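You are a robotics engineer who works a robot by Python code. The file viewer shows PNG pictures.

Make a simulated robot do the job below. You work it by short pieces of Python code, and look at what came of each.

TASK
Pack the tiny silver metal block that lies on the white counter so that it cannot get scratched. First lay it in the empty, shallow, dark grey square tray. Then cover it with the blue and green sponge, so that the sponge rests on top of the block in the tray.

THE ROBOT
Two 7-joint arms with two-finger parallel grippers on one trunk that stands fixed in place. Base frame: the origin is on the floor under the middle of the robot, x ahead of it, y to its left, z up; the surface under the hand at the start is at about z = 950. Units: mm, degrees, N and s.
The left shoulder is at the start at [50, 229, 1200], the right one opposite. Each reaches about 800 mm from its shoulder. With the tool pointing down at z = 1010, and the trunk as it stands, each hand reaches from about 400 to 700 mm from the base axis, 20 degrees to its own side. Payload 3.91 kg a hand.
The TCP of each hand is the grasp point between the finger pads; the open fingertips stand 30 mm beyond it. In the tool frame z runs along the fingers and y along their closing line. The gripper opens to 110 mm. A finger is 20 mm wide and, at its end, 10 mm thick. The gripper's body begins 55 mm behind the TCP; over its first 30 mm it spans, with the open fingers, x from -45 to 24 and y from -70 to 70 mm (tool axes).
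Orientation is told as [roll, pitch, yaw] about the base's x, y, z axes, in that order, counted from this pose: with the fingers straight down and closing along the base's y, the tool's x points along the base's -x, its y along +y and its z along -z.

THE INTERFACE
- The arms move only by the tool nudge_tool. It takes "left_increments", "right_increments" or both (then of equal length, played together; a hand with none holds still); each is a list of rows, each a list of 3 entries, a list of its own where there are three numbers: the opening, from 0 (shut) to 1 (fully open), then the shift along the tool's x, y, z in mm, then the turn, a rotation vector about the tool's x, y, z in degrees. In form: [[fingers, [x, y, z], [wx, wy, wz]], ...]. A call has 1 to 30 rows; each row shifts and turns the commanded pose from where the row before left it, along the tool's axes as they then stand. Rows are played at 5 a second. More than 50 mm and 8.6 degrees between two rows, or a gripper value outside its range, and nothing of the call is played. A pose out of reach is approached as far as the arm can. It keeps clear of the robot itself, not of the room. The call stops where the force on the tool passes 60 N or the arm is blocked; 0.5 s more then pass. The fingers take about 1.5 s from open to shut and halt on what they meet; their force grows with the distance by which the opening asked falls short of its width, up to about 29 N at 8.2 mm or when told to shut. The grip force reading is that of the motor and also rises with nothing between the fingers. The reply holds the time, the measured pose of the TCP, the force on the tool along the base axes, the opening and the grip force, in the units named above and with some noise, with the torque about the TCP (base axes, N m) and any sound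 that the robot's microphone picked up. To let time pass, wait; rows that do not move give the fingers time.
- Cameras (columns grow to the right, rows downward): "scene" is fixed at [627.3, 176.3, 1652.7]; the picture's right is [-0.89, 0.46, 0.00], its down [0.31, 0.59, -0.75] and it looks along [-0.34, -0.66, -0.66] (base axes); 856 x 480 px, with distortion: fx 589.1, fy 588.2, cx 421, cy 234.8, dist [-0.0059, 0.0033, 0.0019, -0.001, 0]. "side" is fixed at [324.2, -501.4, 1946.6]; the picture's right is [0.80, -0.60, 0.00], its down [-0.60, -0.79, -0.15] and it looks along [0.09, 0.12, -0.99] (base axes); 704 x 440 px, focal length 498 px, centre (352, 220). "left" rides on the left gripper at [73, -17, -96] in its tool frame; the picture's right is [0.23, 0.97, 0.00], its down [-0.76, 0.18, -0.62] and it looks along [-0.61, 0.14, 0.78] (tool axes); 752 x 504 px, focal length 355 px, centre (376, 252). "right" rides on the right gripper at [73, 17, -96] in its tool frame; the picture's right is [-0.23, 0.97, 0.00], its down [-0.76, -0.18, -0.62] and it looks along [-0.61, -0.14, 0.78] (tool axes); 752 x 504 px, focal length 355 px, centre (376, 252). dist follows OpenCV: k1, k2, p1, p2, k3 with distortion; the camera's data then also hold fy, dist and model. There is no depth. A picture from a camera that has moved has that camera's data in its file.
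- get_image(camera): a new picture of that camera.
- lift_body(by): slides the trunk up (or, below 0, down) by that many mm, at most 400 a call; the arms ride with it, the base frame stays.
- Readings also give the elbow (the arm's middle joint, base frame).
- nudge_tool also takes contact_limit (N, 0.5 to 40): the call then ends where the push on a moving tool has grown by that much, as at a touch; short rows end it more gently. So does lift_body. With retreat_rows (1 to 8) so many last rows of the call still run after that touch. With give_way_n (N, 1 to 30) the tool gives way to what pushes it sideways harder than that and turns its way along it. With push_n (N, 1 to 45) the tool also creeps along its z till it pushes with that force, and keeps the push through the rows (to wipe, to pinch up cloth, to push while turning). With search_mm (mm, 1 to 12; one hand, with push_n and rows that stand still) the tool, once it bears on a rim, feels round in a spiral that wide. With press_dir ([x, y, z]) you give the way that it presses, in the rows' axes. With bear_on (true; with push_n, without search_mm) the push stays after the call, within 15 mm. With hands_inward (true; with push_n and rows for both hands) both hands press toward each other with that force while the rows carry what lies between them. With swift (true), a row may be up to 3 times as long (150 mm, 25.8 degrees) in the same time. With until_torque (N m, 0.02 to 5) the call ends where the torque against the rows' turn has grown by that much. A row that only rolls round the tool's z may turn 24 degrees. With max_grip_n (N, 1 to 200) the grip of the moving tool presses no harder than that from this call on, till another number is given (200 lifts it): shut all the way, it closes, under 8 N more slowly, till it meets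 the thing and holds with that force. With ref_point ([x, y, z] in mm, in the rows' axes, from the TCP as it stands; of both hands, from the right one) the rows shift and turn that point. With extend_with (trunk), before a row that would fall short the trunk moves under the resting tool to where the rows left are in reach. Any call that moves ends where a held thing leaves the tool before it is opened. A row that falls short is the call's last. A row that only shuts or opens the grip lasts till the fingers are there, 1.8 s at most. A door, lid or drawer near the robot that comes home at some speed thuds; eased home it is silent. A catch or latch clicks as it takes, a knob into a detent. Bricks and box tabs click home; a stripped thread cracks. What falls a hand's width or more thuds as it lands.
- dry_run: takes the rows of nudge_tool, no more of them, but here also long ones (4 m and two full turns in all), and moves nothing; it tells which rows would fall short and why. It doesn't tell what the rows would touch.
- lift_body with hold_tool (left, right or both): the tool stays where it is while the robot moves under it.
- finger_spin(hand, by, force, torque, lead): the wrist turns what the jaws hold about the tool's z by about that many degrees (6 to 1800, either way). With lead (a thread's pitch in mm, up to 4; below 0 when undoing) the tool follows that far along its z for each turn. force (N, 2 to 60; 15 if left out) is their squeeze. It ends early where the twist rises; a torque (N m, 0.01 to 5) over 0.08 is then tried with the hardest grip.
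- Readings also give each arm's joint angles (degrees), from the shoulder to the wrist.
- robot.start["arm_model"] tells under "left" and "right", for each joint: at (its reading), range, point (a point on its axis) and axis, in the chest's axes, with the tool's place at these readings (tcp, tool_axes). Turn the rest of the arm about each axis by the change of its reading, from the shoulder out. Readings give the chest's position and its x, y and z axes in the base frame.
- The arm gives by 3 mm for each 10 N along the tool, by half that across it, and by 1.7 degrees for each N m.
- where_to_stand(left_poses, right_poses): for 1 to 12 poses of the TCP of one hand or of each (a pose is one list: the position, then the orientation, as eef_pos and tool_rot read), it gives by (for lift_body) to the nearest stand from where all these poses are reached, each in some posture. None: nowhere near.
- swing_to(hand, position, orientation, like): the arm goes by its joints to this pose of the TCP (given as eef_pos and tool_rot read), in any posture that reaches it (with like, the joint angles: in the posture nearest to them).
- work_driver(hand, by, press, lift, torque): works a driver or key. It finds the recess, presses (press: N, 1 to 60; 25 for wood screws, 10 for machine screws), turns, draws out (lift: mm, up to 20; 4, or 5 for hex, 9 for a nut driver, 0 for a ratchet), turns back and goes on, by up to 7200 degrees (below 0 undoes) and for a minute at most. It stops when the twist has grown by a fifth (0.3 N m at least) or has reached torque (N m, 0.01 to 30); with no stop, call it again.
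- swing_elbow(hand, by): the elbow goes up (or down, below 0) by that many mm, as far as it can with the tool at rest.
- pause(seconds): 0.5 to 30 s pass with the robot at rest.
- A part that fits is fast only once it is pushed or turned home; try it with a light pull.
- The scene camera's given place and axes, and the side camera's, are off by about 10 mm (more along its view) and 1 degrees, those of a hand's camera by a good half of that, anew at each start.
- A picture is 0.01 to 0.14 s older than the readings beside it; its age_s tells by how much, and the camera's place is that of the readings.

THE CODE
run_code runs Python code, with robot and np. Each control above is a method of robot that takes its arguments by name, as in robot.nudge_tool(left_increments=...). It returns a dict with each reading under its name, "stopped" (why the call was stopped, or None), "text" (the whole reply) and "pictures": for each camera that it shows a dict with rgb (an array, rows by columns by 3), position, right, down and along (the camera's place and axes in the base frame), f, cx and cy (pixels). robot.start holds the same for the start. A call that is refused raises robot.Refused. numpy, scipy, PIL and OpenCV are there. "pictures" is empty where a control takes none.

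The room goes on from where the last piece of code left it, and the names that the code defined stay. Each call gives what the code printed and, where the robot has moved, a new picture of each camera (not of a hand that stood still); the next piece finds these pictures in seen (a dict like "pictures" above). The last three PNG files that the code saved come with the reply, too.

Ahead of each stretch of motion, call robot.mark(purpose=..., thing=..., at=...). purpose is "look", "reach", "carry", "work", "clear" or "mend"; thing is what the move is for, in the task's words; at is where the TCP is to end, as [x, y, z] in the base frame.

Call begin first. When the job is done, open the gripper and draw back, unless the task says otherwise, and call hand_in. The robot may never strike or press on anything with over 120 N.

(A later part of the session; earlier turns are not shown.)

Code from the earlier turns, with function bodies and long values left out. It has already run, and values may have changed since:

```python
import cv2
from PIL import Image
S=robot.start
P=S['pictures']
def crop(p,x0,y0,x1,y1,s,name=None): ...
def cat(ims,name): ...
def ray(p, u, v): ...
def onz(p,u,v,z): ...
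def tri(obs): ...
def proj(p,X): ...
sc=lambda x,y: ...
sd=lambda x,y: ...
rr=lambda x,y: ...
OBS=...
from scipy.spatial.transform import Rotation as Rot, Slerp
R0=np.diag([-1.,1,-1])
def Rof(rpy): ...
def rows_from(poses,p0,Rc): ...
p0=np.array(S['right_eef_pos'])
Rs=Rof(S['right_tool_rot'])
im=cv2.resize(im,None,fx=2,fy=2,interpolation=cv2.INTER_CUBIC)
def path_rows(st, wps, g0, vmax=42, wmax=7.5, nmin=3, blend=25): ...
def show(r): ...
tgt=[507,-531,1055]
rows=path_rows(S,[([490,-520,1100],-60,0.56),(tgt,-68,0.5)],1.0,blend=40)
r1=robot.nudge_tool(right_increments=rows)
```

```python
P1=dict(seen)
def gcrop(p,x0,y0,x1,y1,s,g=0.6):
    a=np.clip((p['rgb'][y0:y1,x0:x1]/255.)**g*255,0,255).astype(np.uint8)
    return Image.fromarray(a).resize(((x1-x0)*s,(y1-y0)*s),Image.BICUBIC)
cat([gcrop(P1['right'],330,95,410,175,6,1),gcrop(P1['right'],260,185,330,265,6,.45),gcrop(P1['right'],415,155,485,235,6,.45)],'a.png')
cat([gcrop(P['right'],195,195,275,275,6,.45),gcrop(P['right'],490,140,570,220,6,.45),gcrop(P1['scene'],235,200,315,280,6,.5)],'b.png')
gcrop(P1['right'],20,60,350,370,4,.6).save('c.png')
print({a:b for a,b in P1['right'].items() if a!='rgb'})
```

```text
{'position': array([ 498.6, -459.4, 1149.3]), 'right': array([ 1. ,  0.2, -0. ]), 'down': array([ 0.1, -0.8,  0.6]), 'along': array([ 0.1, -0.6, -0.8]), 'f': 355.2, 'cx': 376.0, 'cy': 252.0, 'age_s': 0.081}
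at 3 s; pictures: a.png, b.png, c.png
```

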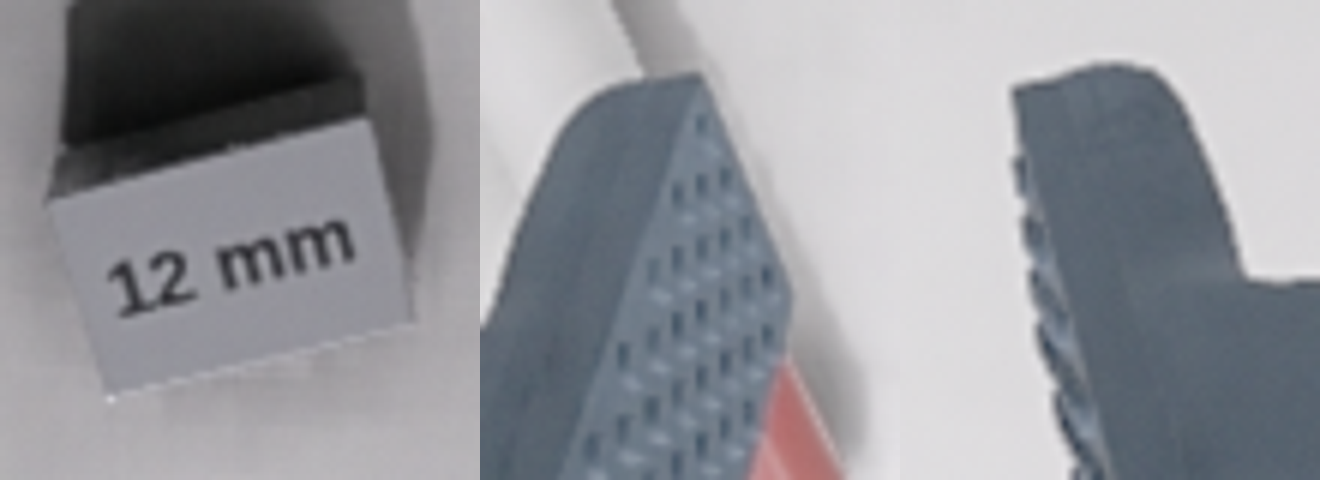

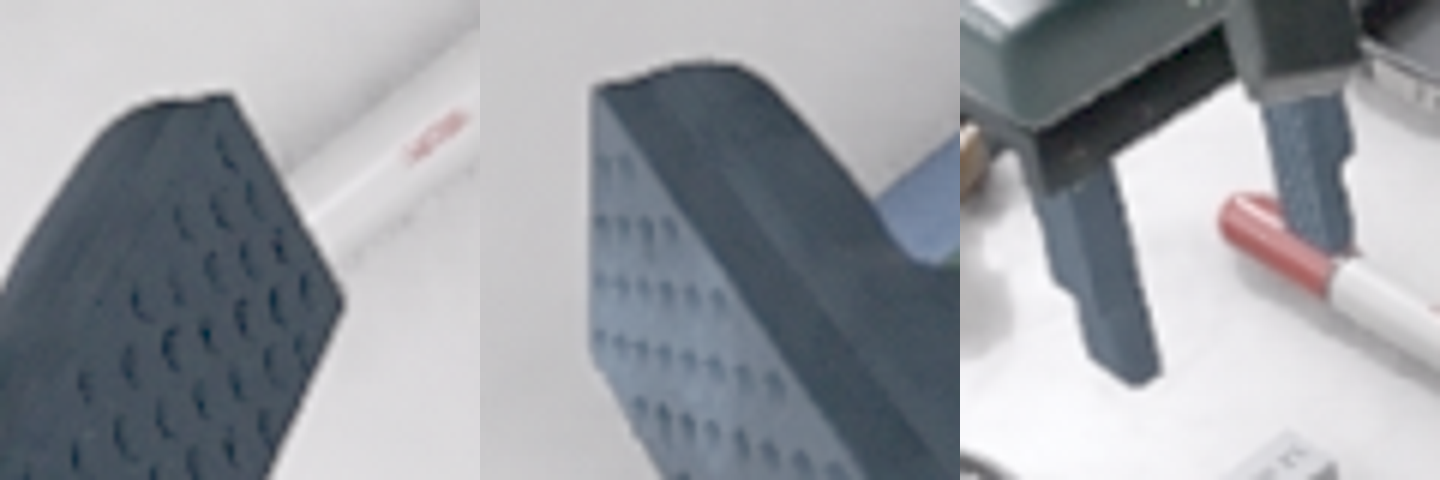

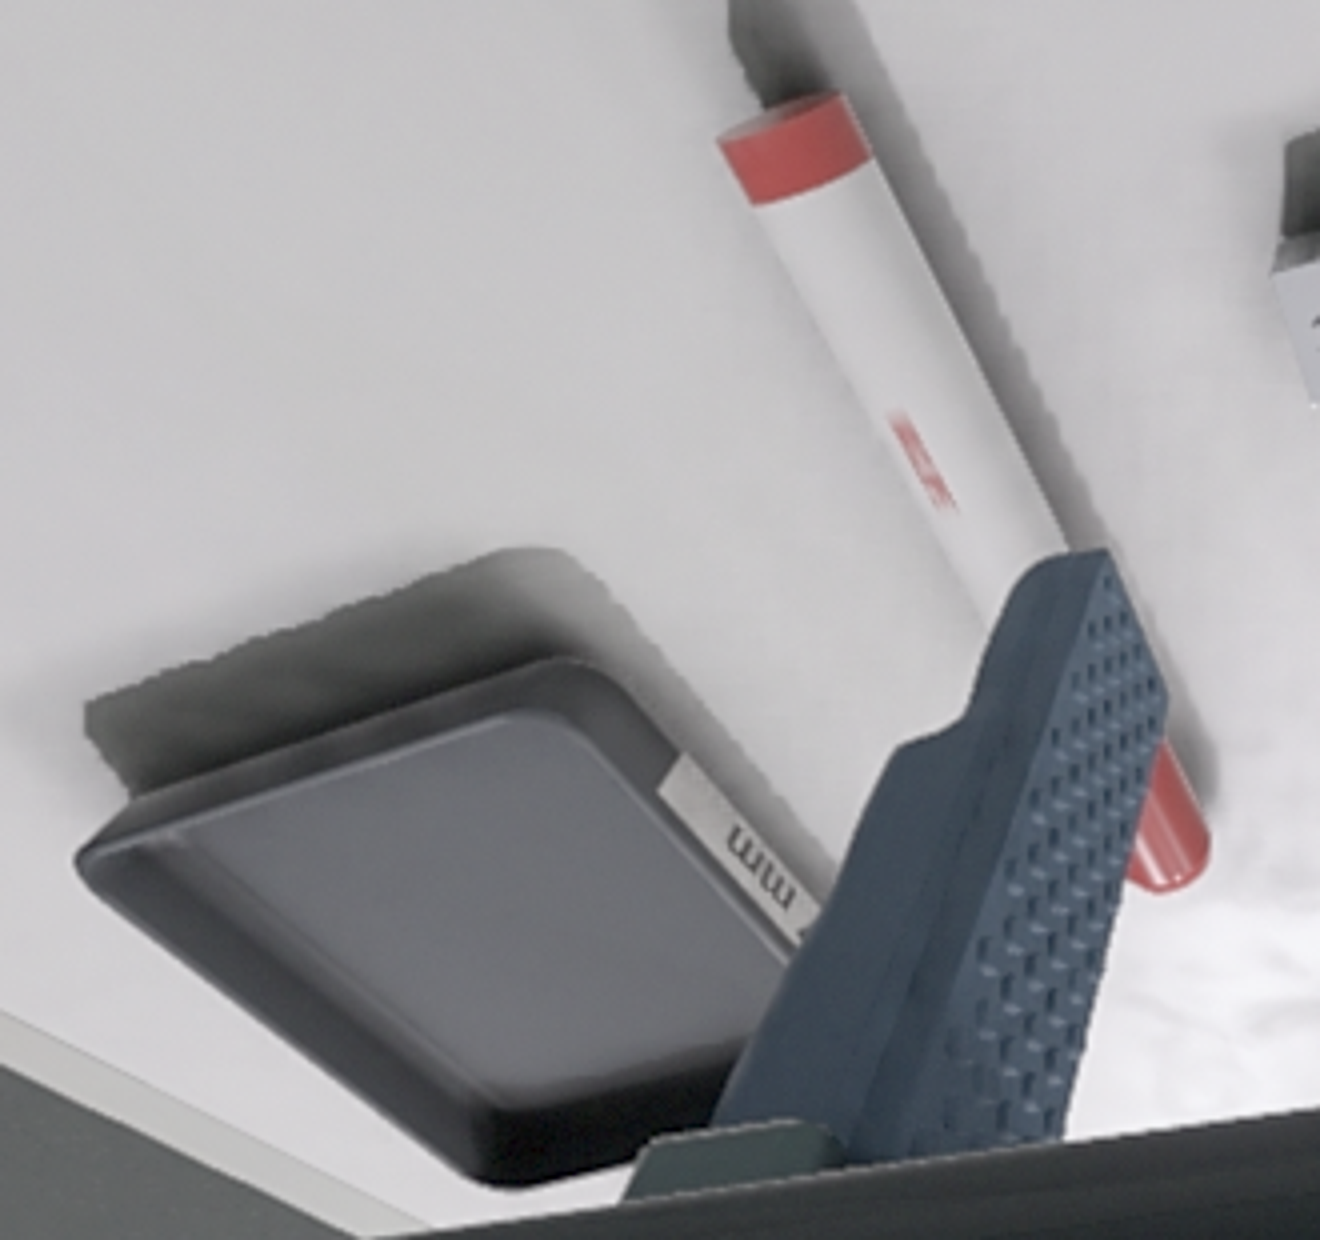

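```python
from scipy.optimize import least_squares
VIEWS={'scene':('scene',P['scene']),'side':('side',P['side']),'left':('left',P['left']),'right':('right',P['right']),'r1':('right',P1['right'])}
q=lambda x,y:(330+x/6,95+y/6)
OBS['bA']['r1']=q(47,199);OBS['bB']['r1']=q(370,116);OBS['bC']['r1']=q(415,322);OBS['bD']['r1']=q(108,401)
OBS['bA0']={'r1':q(62,146),'right':rr(1185,78),'scene':sc(360,248)}
OBS['bB0']={'r1':q(358,70),'right':rr(1392,262)}
OBS['tA']['r1']=(20+76/4,60+860/4);OBS['tB']['r1']=(20+550/4,60+712/4);OBS['tD']['r1']=(20+505/4,60+1187/4)
OBS['mk']={'r1':(20+921/4,60+462/4),'right':(803/3,50+503/3),'scene':(230+347/4,150+411/4),'side':(270+452/3,110+520/3)}
FING=[(P['right'],S,(1,-1),(195+232/6,195+93/6)),(P['right'],S,(-1,-1),(195+346/6,195+302/6)),
      (P['right'],S,(1,1),(490+(592-480)/6,140+87/6)),(P['right'],S,(-1,1),(490+(590-480)/6,140+355/6)),
      (P1['right'],r1,(1,-1),(260+(702-480)/6,185+72/6)),(P1['right'],r1,(-1,-1),(260+(794-480)/6,185+292/6)),
      (P1['right'],r1,(1,1),(415+(1011-900)/6,155+89/6))]
CN=['scene','side','left','right']
def corr(p,e):
    B=np.array([p['right'],p['down'],p['along']],float).T
    B2=B@Rot.from_rotvec(e[3:],degrees=True).as_matrix()
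    o=dict(p);o['position']=np.array(p['position'],float)+B@e[:3];o['right'],o['down'],o['along']=B2.T
    return o
EXTRA=[]
def solve():
    names=list(OBS)
    X0=np.array([tri([(VIEWS[c][1],*uv) for c,uv in OBS[k].items()])[0] for k in names])
    def unpack(x):
        return {c:x[6*i:6*i+6] for i,c in enumerate(CN)},x[24:28],dict(zip(names,x[28:].reshape(-1,3)))
    def res(x):
        E,(hw,zt,dw,zc),X=unpack(x);r=[]
        V={v:corr(p,E[c]) for v,(c,p) in VIEWS.items()}
        for k in names:
            s=0.6 if k[0] in 'bcm' else 2.0
            for v,uv in OBS[k].items(): r+=list((proj(V[v],X[k])-uv)/s)
        for p,st,(sx,sy),uv in FING:
            W=np.array(st['right_eef_pos'])+Rof(st['right_tool_rot'])@np.array([sx*hw,sy*(st['right_grip_width']/2+dw),zt])
            r+=list((proj(corr(p,E['right']),W)-uv)/0.7)
        for c in CN:
            k=1 if c in('scene','side') else .6
            r+=list(E[c]/(k*np.array([7,7,12,.7,.7,.7])))
        r+=[(hw-9.7)/.7,(zt-29.7)/.6,dw/.4,(zc-950)/10]
        for k in names:
            if k.startswith('card') or k in('bA0','bB0'): r.append((X[k][2]-zc)/.7)
            if k in('bA','bB','bC','bD'): r.append((X[k][2]-zc-12)/.5)
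        r+=list((X['bA']-X['bA0'])[:2]/.5)+list((X['bB']-X['bB0'])[:2]/.5)
        for grp in(['tA','tB','tC','tD'],['sA','sB','sC','sD']):
            z=np.array([X[k][2] for k in grp]);r+=list((z-z.mean())/.7)
        for f in EXTRA: r+=list(f(X,zc))
        return np.array(r)
    o=least_squares(res,np.r_[np.zeros(24),9.7,30,0,945,X0.ravel()],loss='soft_l1',f_scale=2)
    E,m,X=unpack(o.x);sdv=np.sqrt(np.diag(np.linalg.inv(o.jac.T@o.jac)));Es,ms,Xs=unpack(sdv)
    print('rms',np.sqrt(np.mean(o.fun**2)),'misc',m,ms)
    for c in CN: print(c,E[c].round(2).tolist(),Es[c].round(2).tolist())
    for k in names: print(k,X[k],Xs[k])
    return E,m,X
E,m,X=solve()
bc=np.mean([X[k] for k in('bA','bB','bC','bD')],0);d=X['bB']-X['bA']+X['bC']-X['bD'];d2=X['bA']-X['bD']+X['bB']-X['bC']
print(bc,np.linalg.norm(d)/2,np.degrees(np.arctan2(d[1],d[0])),np.linalg.norm(d2)/2,np.degrees(np.arctan2(d2[1],d2[0])))
```

```text
rms 1.1307328467114497 misc [  9.6  29.7  -0.2 948.6] [0.2 0.6 0.4 2. ]
scene [-0.38, -10.31, 5.24, -0.15, 0.07, 0.08] [4.59, 5.02, 6.4, 0.28, 0.27, 0.33]
side [0.73, -0.55, -4.14, 0.12, -0.28, -0.19] [5.83, 5.76, 4.46, 0.34, 0.34, 0.21]
left [1.59, 1.47, 5.4, -0.12, 0.17, -0.01] [3.55, 3.1, 5.72, 0.38, 0.38, 0.39]
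right [2.54, -2.2, -2.01, -0.42, 0.47, -0.64] [0.63, 0.77, 1.27, 0.25, 0.15, 0.15]
bA [ 491.2 -526.3  960.7] [0.4 0.6 1.9]
bB [ 517.9 -514.6  960.5] [0.4 0.6 2. ]
bC [ 525.8 -532.   960.7] [0.4 0.7 2. ]
bD [ 498.8 -544.3  960.6] [0.4 0.7 2. ]
card1 [ 370.9 -814.9  948.7] [1.  2.1 2. ]
card2 [ 425.4 -763.   948.5] [0.9 1.7 2. ]
card3 [ 512.9 -854.1  948.4] [1.1 2.1 2.1]
card4 [ 457.7 -907.3  948.6] [1.2 2.4 2.1]
tA [ 291.3 -666.9  964. ] [1.5 1.7 1.9]
tB [ 382.8 -616.   964. ] [1.2 1.5 1.9]
tC [ 432.8 -705.5  963.9] [1.8 2.3 2. ]
tD [ 341.4 -756.8  963.6] [1.5 2.2 1.9]
sA [ 487.1 -303.   981.3] [2.1 2.3 2.5]
sB [ 434.1 -232.   981.3] [1.6 1.7 2.5]
sC [ 481.1 -195.3  981.2] [2.  1.9 2.5]
sD [ 535.4 -266.4  981.3] [2.4 2.8 2.5]
bA0 [ 491.5 -526.   948.4] [0.4 0.6 2. ]
bB0 [ 517.5 -514.5  948.5] [0.4 0.6 2.1]
mk [ 445.1 -559.6  965.8] [0.6 0.7 1.7]
[ 508.4 -529.3  960.6] 29.39249002579681 24.071696373249974 19.288993842603844 113.69596956026875
at 3 s; pictures: none, as the robot has not moved
```

```python
st=dict(r1); st['right_eef_pos']=r1['right_eef_pos']
robot.mark(purpose="reach",thing="tiny silver metal block",at=[508.4,-529.3,982])
rows=path_rows(r1,[([508.4,-529.3,1010],-66,0.46),([508.4,-529.3,982],-66,0.46)],0.5,vmax=22)
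for r_ in rows: r_[0]=0.45
print(len(rows))
r2=robot.nudge_tool(right_increments=rows);show(r2)
```

```text
6
{'stopped': None, 'time': 4.6, 'right_eef_pos': [507.6, -528.0, 981.1], 'right_tool_rot': [-0.1, 0.0, -66.0], 'right_force': [0.1, -0.5, 0.0], 'right_wrist_torque': [-0.02, -0.01, 0.01], 'right_grip_width': 49.9, 'right_grasp_force': 0.2, 'right_joint angles': [-60.6, 130.4, 21.7, 60.1, -47.7, 65.1, -124.9], 'right_elbow': [237.5, -461.8, 1287.6], "right joints allow a turn about the tool's z of": [310.0, -50.0], 'chest position': [-0.8, -0.3, 1199.9]}
at 5 s; pictures: scene, right, side
```

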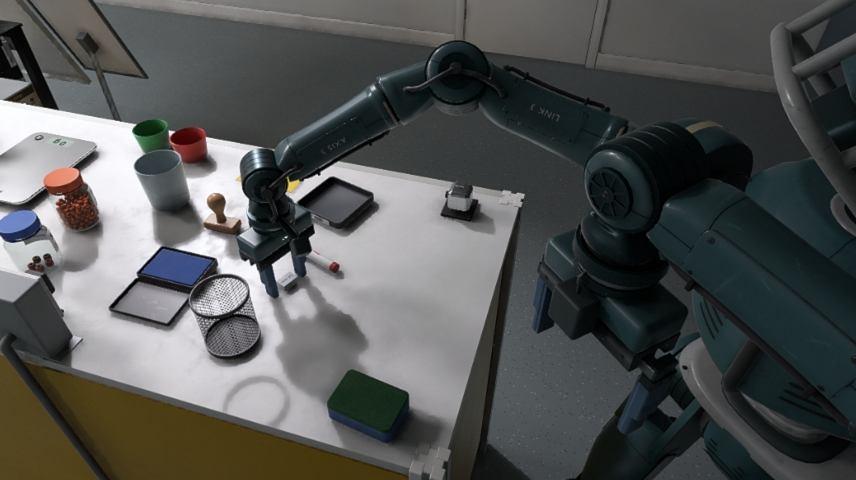

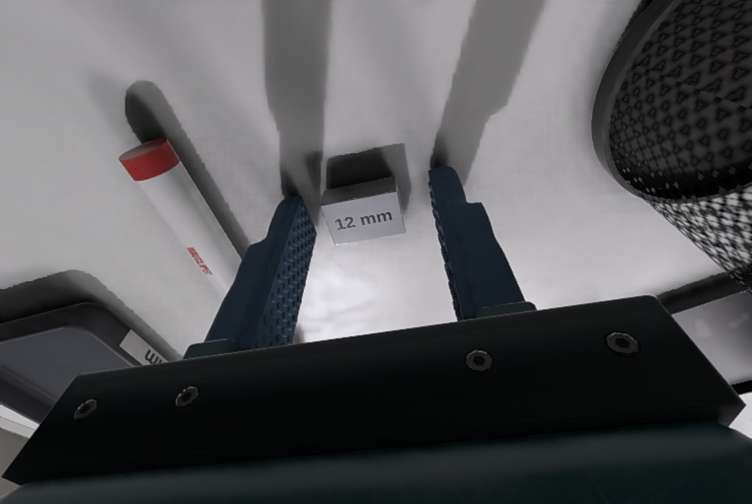

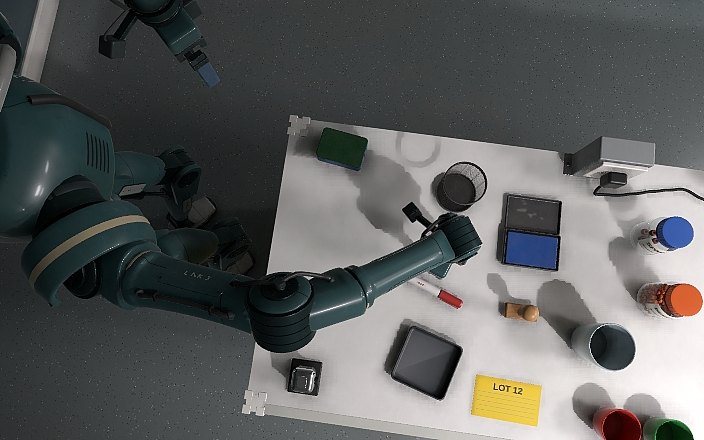

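```python
P2=dict(seen)
r3=robot.nudge_tool(right_increments=[[0.0,[0,0,0],[0,0,0]]],max_grip_n=14);show(r3)
P3={'right':robot.get_image(camera='right')['pictures']['right']}
cat([gcrop(P2['right'],310,160,420,260,6,.8),gcrop(P3['right'],310,160,420,260,6,.8)],'a.png')
```

```text
{'stopped': None, 'time': 6.0, 'right_eef_pos': [507.5, -528.0, 981.0], 'right_tool_rot': [-0.1, 0.0, -66.0], 'right_force': [0.6, 0.6, -0.4], 'right_mean force': [-0.09, 0.27, 0.11], 'right_wrist_torque': [-0.01, 0.02, 0.0], 'right_grip_width': 29.3, 'right_grasp_force': 12.6, 'right_joint angles': [-60.6, 130.4, 21.7, 60.1, -47.7, 65.1, -124.9], 'right_elbow': [237.5, -461.8, 1287.6], "right joints allow a turn about the tool's z of": [310.0, -50.0], 'chest position': [-0.8, -0.3, 1199.9]}
at 6 s; pictures: scene, right, side, a.png
```

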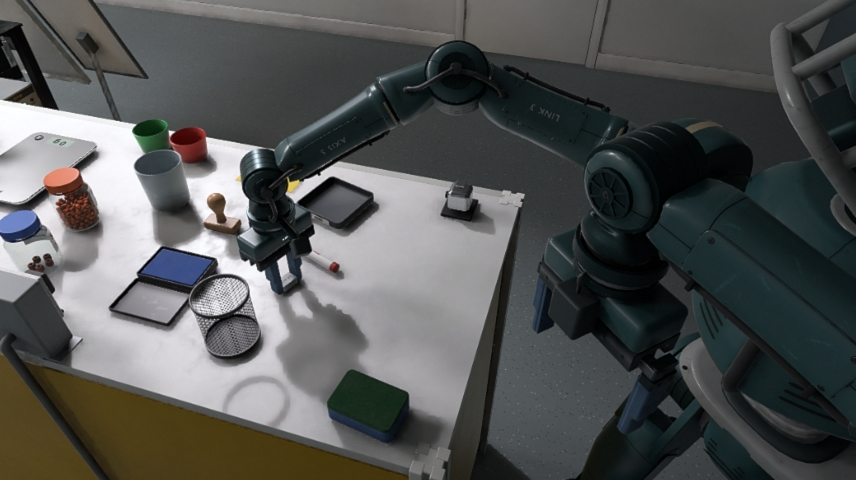

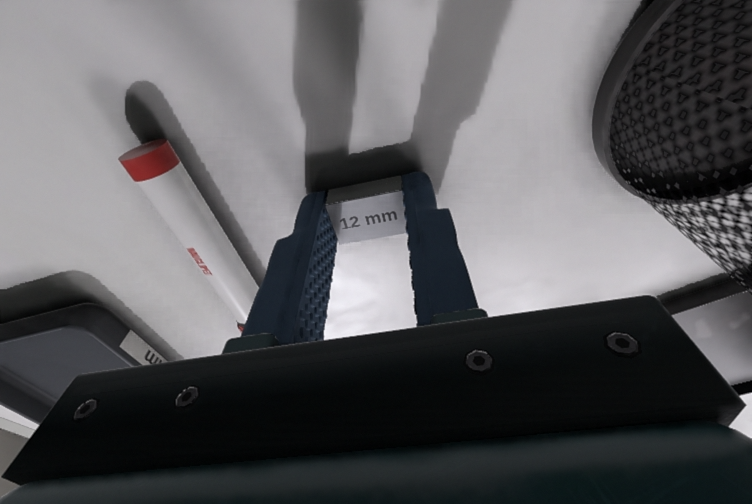

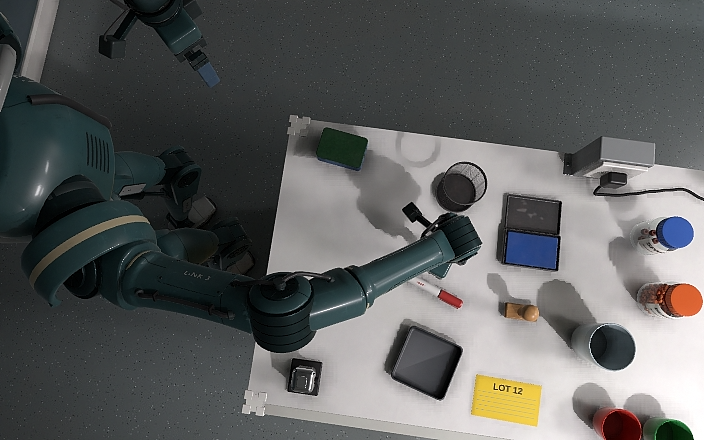

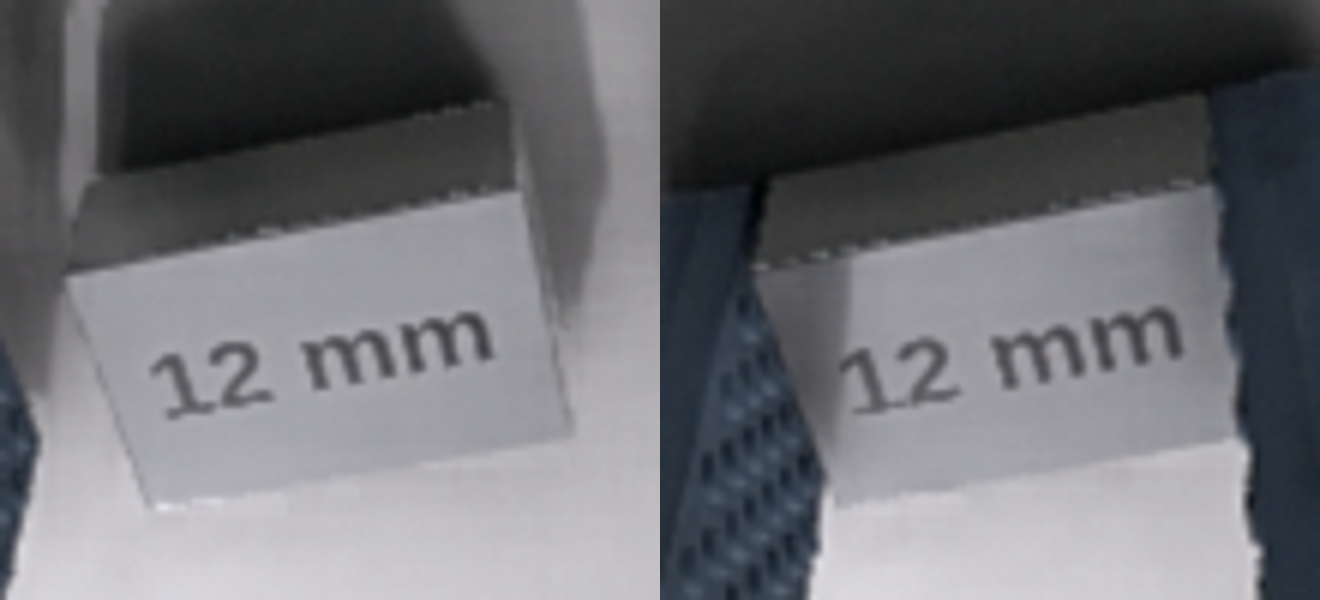

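```python
VIEWS['r2']=('right',P2['right'])
q=lambda x,y:(310+x/6,160+y/6)
OBS['bA']['r2']=q(65,277);OBS['bB']['r2']=q(521,190);OBS['bC']['r2']=q(573,436);OBS['bD']['r2']=q(150,511)
OBS['bA0']['r2']=q(88,184);OBS['bB0']['r2']=q(510,97)
OBS['mk']['r2']=(200,261.5)
E,m,X=solve()
tc=np.mean([X[k] for k in('tA','tB','tC','tD')],0)
d=X['tB']-X['tA']+X['tC']-X['tD'];d2=X['tA']-X['tD']+X['tB']-X['tC']
ty=(np.degrees(np.arctan2(d[1],d[0]))-90+np.degrees(np.arctan2(d2[1],d2[0]))-180)/2
print(tc,ty)
assert np.linalg.norm(tc[:2]-[362,-686])<6 and abs(ty+61)<3
pg=np.array(r3['right_eef_pos'])
robot.mark(purpose="carry",thing="tiny silver metal block",at=[float(tc[0]),float(tc[1]),984])
rows=path_rows(r3,[([pg[0],pg[1],1040],-66,0),([tc[0],tc[1],1040],ty,0),([tc[0],tc[1],1002],ty,0)],0,vmax=34,blend=35)
print(len(rows))
r4=robot.nudge_tool(right_increments=rows);show(r4)
```

```text
rms 1.10019838044613 misc [  9.7  29.7  -0.  949.8] [0.2 0.6 0.3 1.1]
scene [-1.66, -12.37, 5.65, -0.26, 0.15, 0.16] [4.57, 5.04, 6.07, 0.28, 0.26, 0.32]
side [1.77, 0.93, -2.43, 0.25, -0.32, -0.08] [5.85, 5.75, 3.95, 0.33, 0.34, 0.2]
left [1.39, 2.17, 5.28, -0.17, 0.15, -0.04] [3.5, 3.11, 5.68, 0.38, 0.38, 0.39]
right [1.65, -2.54, -3.38, -0.62, 0.68, -0.47] [0.5, 0.45, 1.07, 0.07, 0.11, 0.12]
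bA [ 491.2 -525.8  961.9] [0.4 0.5 1.1]
bB [ 518.  -514.   961.8] [0.4 0.5 1.1]
bC [ 525.9 -531.4  962. ] [0.4 0.6 1.1]
bD [ 498.9 -543.6  961.9] [0.4 0.6 1.1]
card1 [ 370.7 -812.7  949.8] [0.9 1.4 1.2]
card2 [ 425.1 -761.3  949.8] [0.8 1.2 1.2]
card3 [ 512.3 -852.1  949.7] [1.1 1.5 1.2]
card4 [ 457.2 -904.8  949.7] [1.1 1.7 1.2]
tA [ 291.6 -665.9  964.7] [1.2 1.6 1.6]
tB [ 382.9 -615.3  964.8] [1.1 1.4 1.6]
tC [ 432.6 -704.5  964.7] [1.8 2.2 1.7]
tD [ 341.5 -755.6  964.4] [1.4 2.  1.6]
sA [ 487.5 -302.6  983.2] [2.1 2.2 2.2]
sB [ 434.4 -231.5  983.3] [1.6 1.5 2.1]
sC [ 481.5 -194.7  983.2] [2.  1.7 2.1]
sD [ 535.8 -266.4  983.3] [2.4 2.7 2.2]
bA0 [ 491.4 -525.6  950. ] [0.4 0.5 1.1]
bB0 [ 517.8 -513.9  949.7] [0.4 0.5 1.2]
mk [ 445.3 -559.2  966.7] [0.4 0.6 1.1]
[ 362.1 -685.3  964.7] -60.85820107797939
11
{'stopped': None, 'time': 8.7, 'right_eef_pos': [361.8, -683.8, 1000.1], 'right_tool_rot': [0.1, 0.1, -60.6], 'right_force': [-0.1, -0.1, -0.6], 'right_wrist_torque': [0.02, 0.01, -0.02], 'right_grip_width': 29.3, 'right_grasp_force': 12.5, 'right_joint angles': [-34.6, 106.5, 7.0, 58.4, -62.4, 74.0, -148.9], 'right_elbow': [119.1, -524.9, 1264.3], "right joints allow a turn about the tool's z of": [360.0, -20.0], 'chest position': [-0.8, -0.4, 1199.9]}
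at 9 s; pictures: scene, right, side
```

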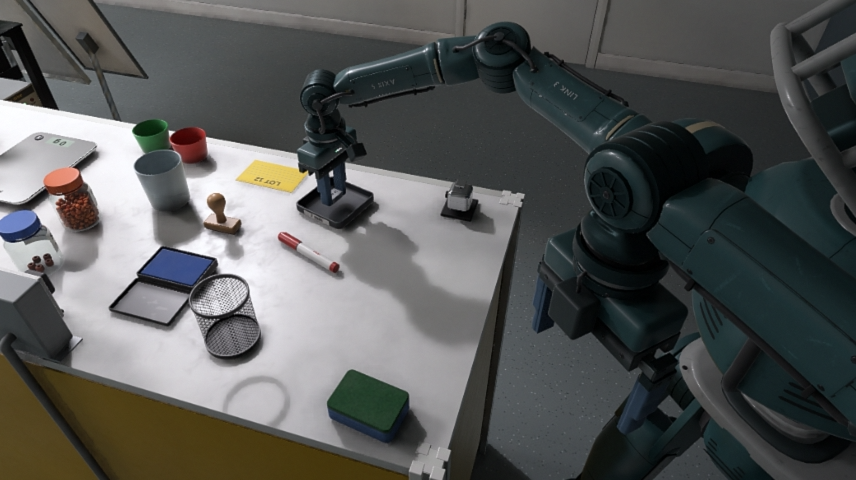

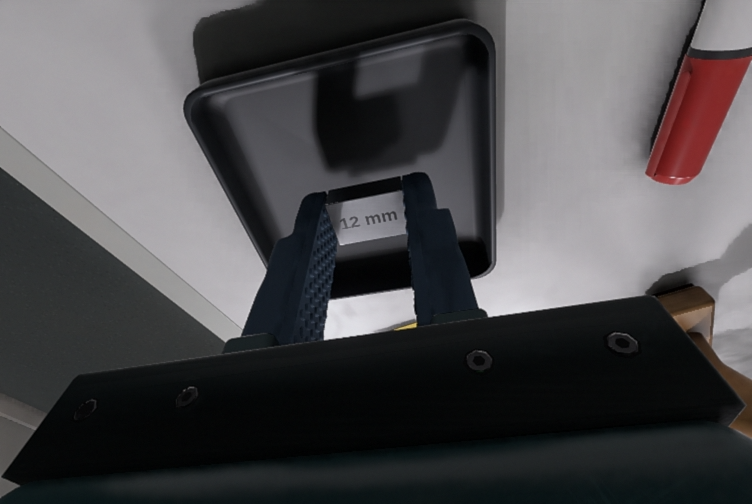

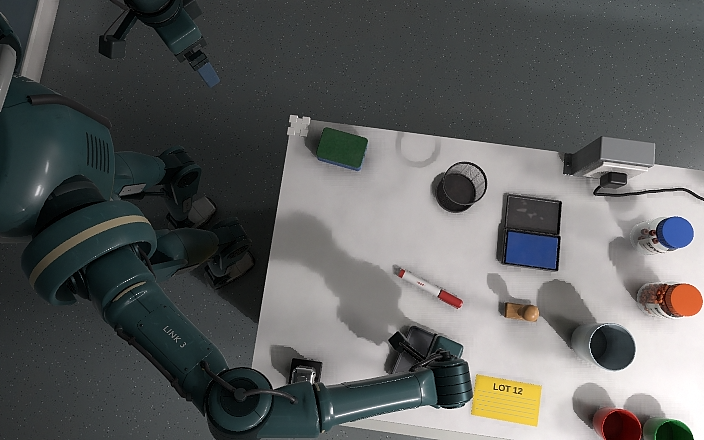

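```python
P4=dict(seen)
def ortho(p,c,yaw,z,half=75,s=5,g=0.55,grid=10):
    # top view of plane z; picture right = closing line (tool y), picture up = tool +x
    R=Rof([0,0,yaw]);ex=R[:,1];ey=-R[:,0]
    n=int(2*half*s);a=(np.arange(n)+.5)/s-half
    W=np.array([c[0],c[1],z])+a[None,:,None]*ex+a[:,None,None]*ey
    uv=proj(p,W.reshape(-1,3)).astype(np.float32)-.5
    im=cv2.remap(np.clip((p['rgb']/255.)**g*255,0,255).astype(np.uint8),uv[0].reshape(n,n),uv[1].reshape(n,n),cv2.INTER_CUBIC)
    for t in range(-(half//grid)*grid,half+1,grid):
        k=int((t+half)*s);h=n//2
        cv2.line(im,(k,h-4),(k,h+4),(255,255,0),1);cv2.line(im,(h-4,k),(h+4,k),(255,255,0),1)
    return Image.fromarray(im)
cat([ortho(corr(P4['right'],E['right']),tc,ty,965),ortho(corr(P['right'],E['right']),tc,ty,965)],'a.png')
cat([ortho(corr(P1['right'],E['right']),tc,ty,965),ortho(corr(P['side'],E['side']),tc,ty,965)],'b.png')
spc=np.mean([X[k] for k in('sA','sB','sC','sD')],0)
cat([ortho(corr(P[c],E[c]),spc,-53,982,half=60,s=3) for c in CN],'c.png');print(spc)
```

```text
[ 484.8 -248.8  983.3]
at 9 s; pictures: a.png, b.png, c.png
```

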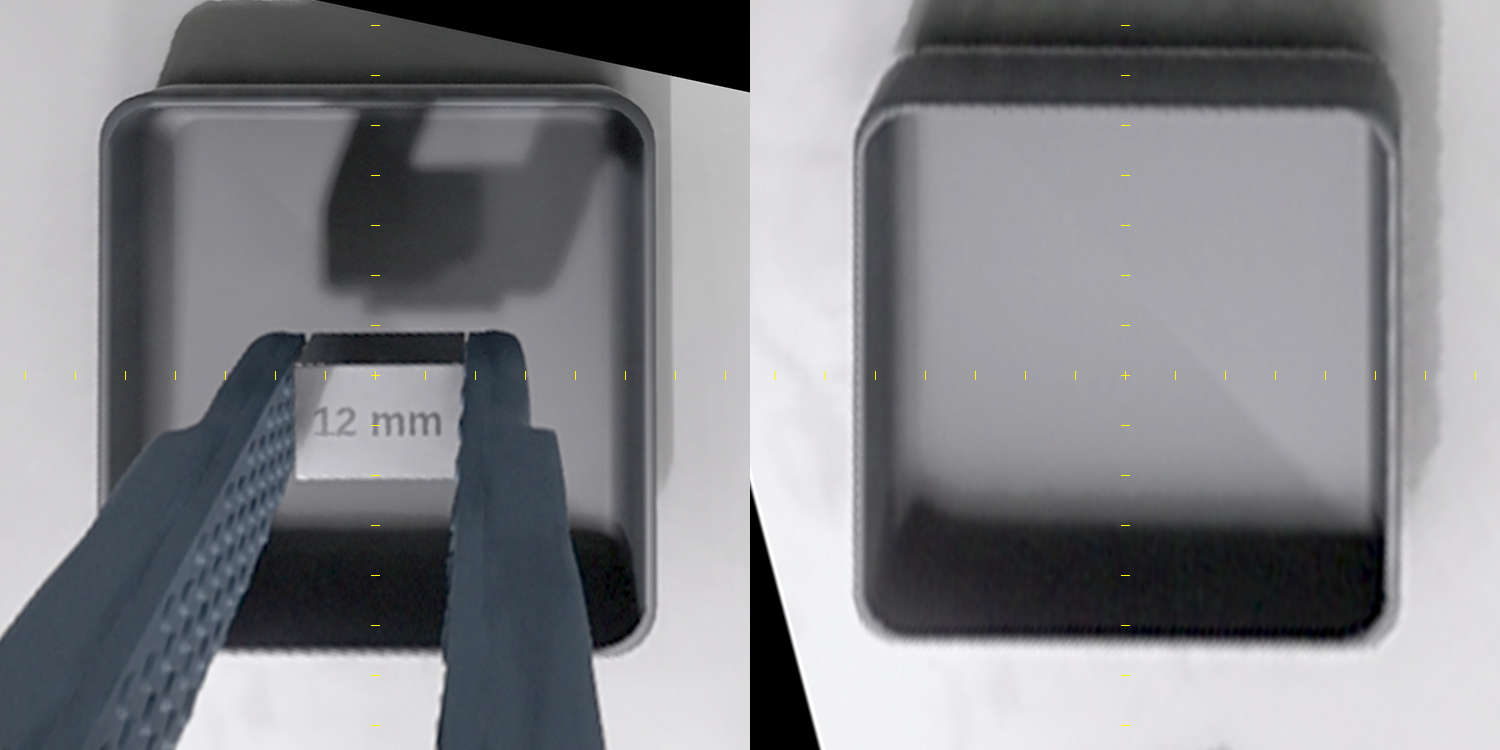

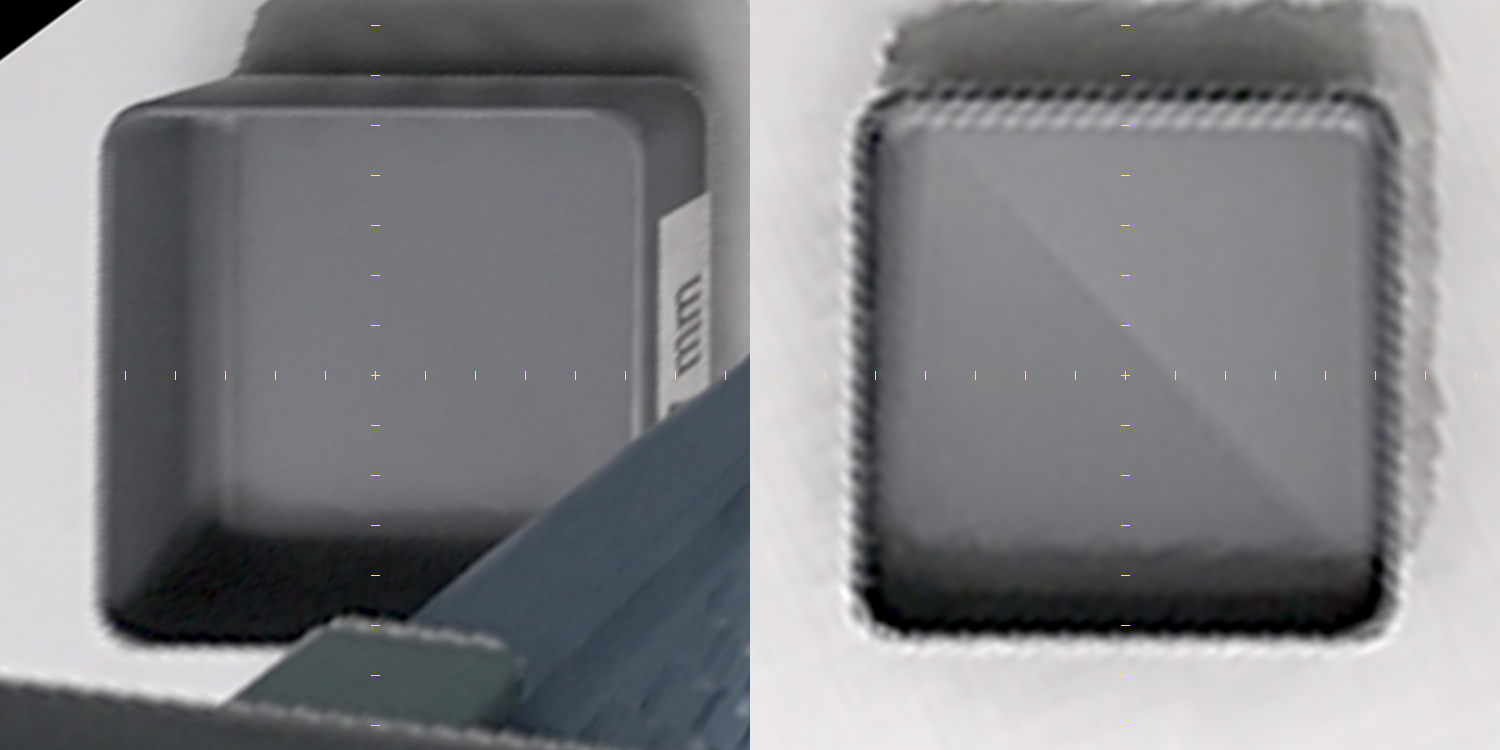

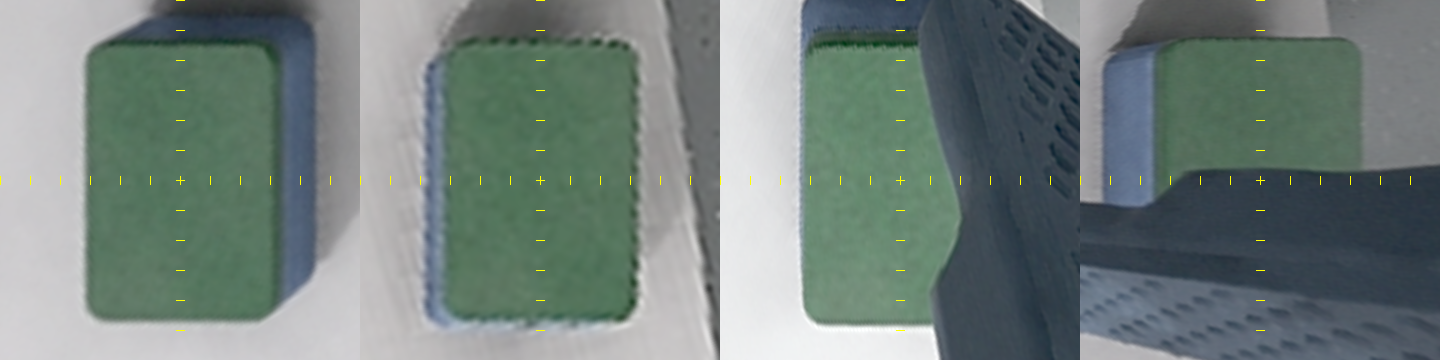

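```python
robot.mark(purpose="carry",thing="tiny silver metal block",at=[361.7,-684.2,983])
rows=[[0.0,[0,0,dz],[0,0,0]] for dz in [4,4,3,2.5,1.5,1,1,1,1,1,1]]
r5=robot.nudge_tool(right_increments=rows,contact_limit=2.5);show(r5)
```

```text
{'stopped': "stopped in row 9 (right hand): the force on the tool changed by as much as was asked; the commanded pose now lies on the row's line, as far along as the tool got", 'time': 11.0, 'right_eef_pos': [363.6, -685.6, 984.3], 'right_tool_rot': [0.1, 0.1, -60.6], 'right_force': [-0.1, 1.1, -0.2], 'right_wrist_torque': [0.01, 0.03, 0.0], 'right_grip_width': 29.3, 'right_grasp_force': 12.4, 'right_joint angles': [-39.3, 106.7, 8.7, 57.2, -60.5, 71.9, -150.0], 'right_elbow': [124.1, -526.8, 1259.6], "right joints allow a turn about the tool's z of": [360.0, -20.0], 'chest position': [-0.8, -0.2, 1199.8]}
stopped in row 9 (right hand): the force on the tool changed by as much as was asked; the commanded pose now lies on the row's line, as far along as the tool got
at 11 s; pictures: scene, right, side
```

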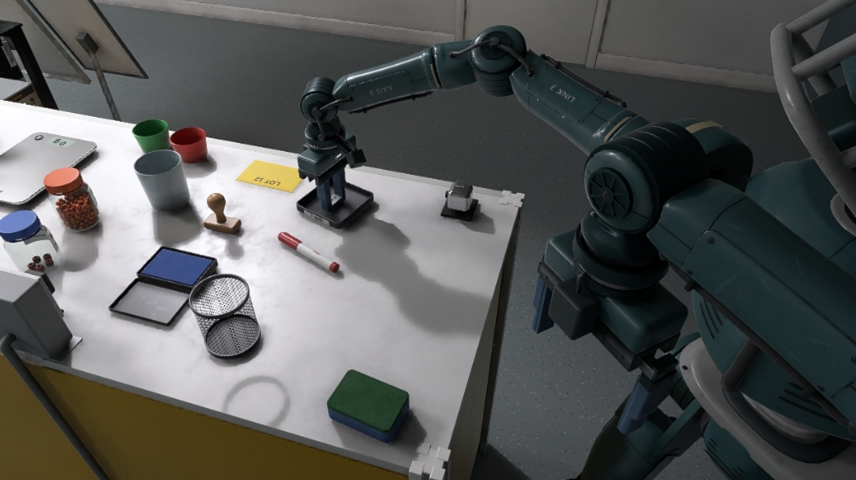

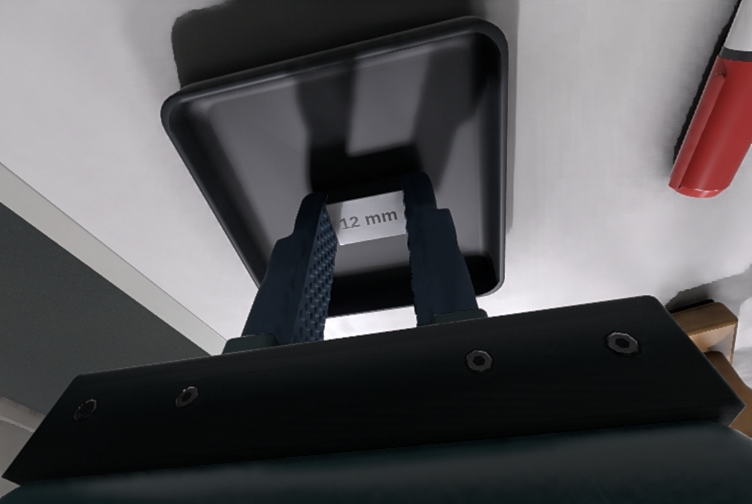

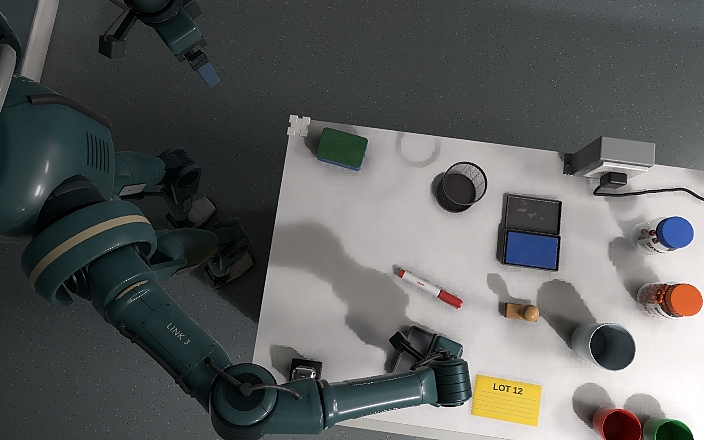

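```python
pp=np.array(r5['right_eef_pos'])
robot.mark(purpose="clear",thing="tiny silver metal block",at=[float(pp[0]),float(pp[1]),float(pp[2])])
r6=robot.nudge_tool(right_increments=[[0.42,[0,0,0],[0,0,0]]]);show(r6)
P6=robot.get_image(camera='right')['pictures']
assert r6['right_grip_width']>42
ortho(corr(P6['right'],E['right']),tc,ty,965).save('a.png')
robot.mark(purpose="reach",thing="blue and green sponge",at=[485,-249,988])
rows=path_rows(r6,[([pp[0],pp[1],1065],-60.6,0.42),([484.8,-248.8,1075],-53,0.82),([484.8,-248.8,1040],-53,0.82)],0.42,vmax=46,blend=40)
print(len(rows),robot.dry_run(right_increments=rows)['text'])
r7=robot.nudge_tool(right_increments=rows);show(r7)
```

```text
{'stopped': None, 'time': 11.5, 'right_eef_pos': [363.1, -686.7, 984.8], 'right_tool_rot': [0.1, 0.1, -60.6], 'right_force': [0.1, -0.5, -0.5], 'right_mean force': [-0.13, 0.18, -0.12], 'right_wrist_torque': [0.0, -0.01, -0.01], 'right_grip_width': 46.3, 'right_grasp_force': 0.0, 'right_joint angles': [-39.4, 106.7, 8.7, 57.1, -60.5, 71.9, -150.1], 'right_elbow': [124.1, -526.8, 1259.6], "right joints allow a turn about the tool's z of": [360.0, -20.0], 'chest position': [-0.8, -0.3, 1199.9]}
14 every row is in reach
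{'stopped': None, 'time': 15.0, 'right_eef_pos': [486.3, -248.6, 1038.3], 'right_tool_rot': [0.0, -0.1, -53.0], 'right_force': [0.4, -0.3, -0.9], 'right_wrist_torque': [0.0, 0.01, 0.0], 'right_grip_width': 91.6, 'right_grasp_force': 0.1, 'right_joint angles': [-51.1, 142.9, 38.4, 96.3, -59.8, 64.7, -88.6], 'right_elbow': [258.0, -408.2, 1346.2], "right joints allow a turn about the tool's z of": [260.0, -90.0], 'chest position': [-0.4, -0.4, 1200.0]}
at 15 s; pictures: scene, right, side, a.png
```

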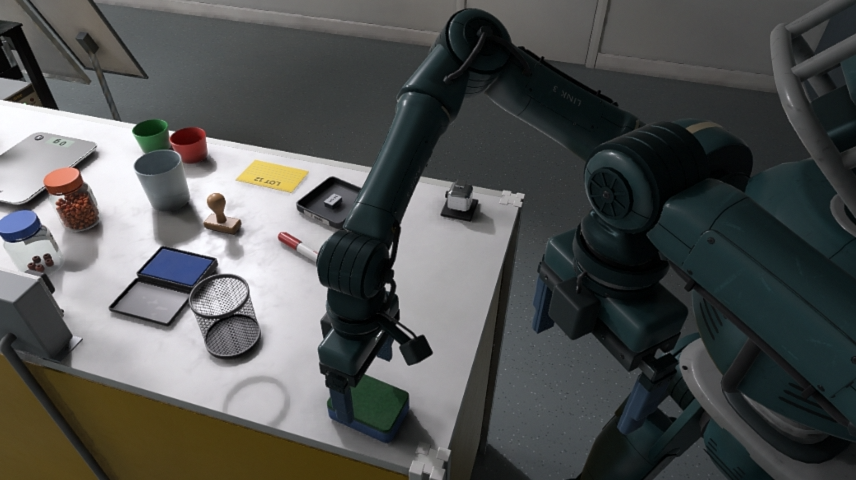

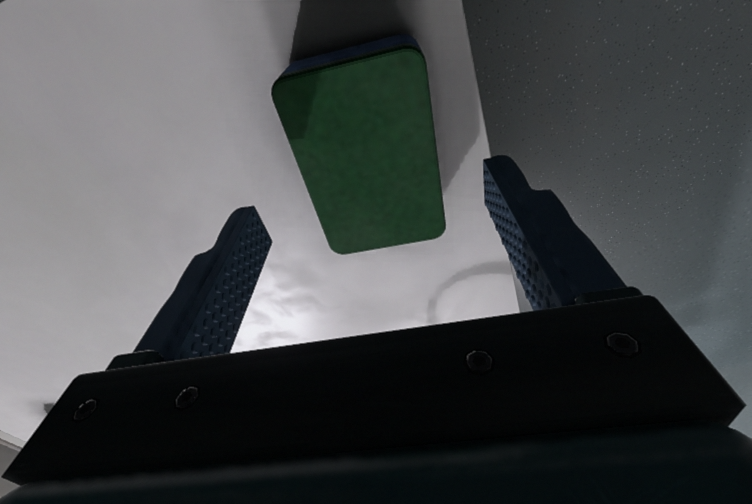

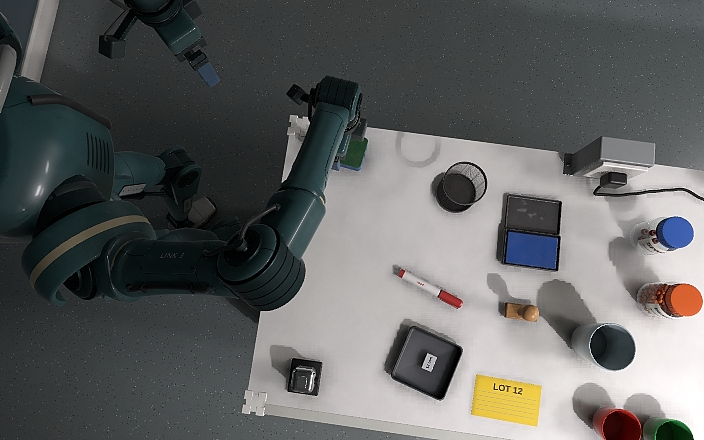

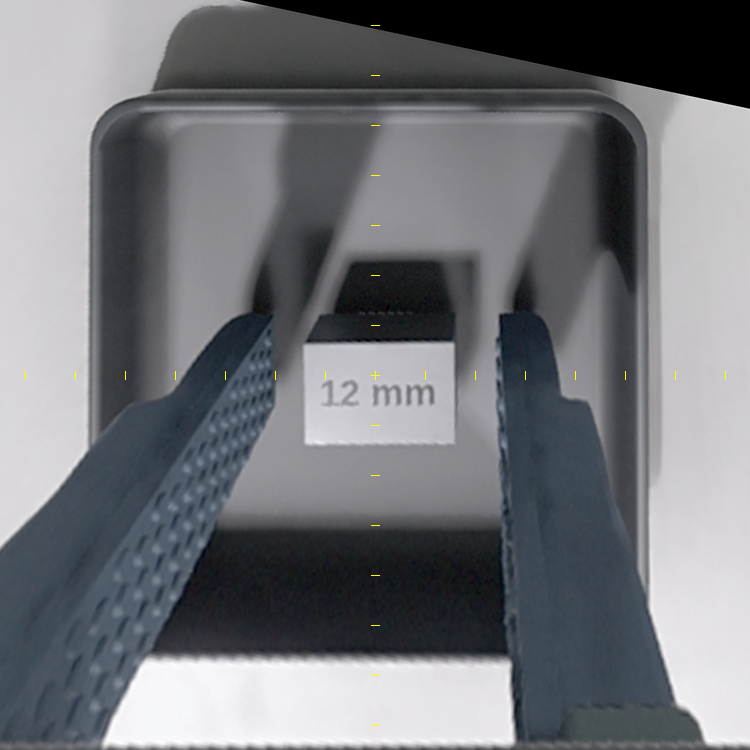

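```python
P7=dict(seen)
cat([ortho(corr(P7['right'],E['right']),spc,-53,982),ortho(corr(P7['right'],E['right']),spc,-53,950)],'a.png')
cat([ortho(corr(P7['side'],E['side']),tc,ty,965),ortho(corr(P7['scene'],E['scene']),tc,ty,965)],'b.png')
```

```text
at 15 s; pictures: a.png, b.png
```

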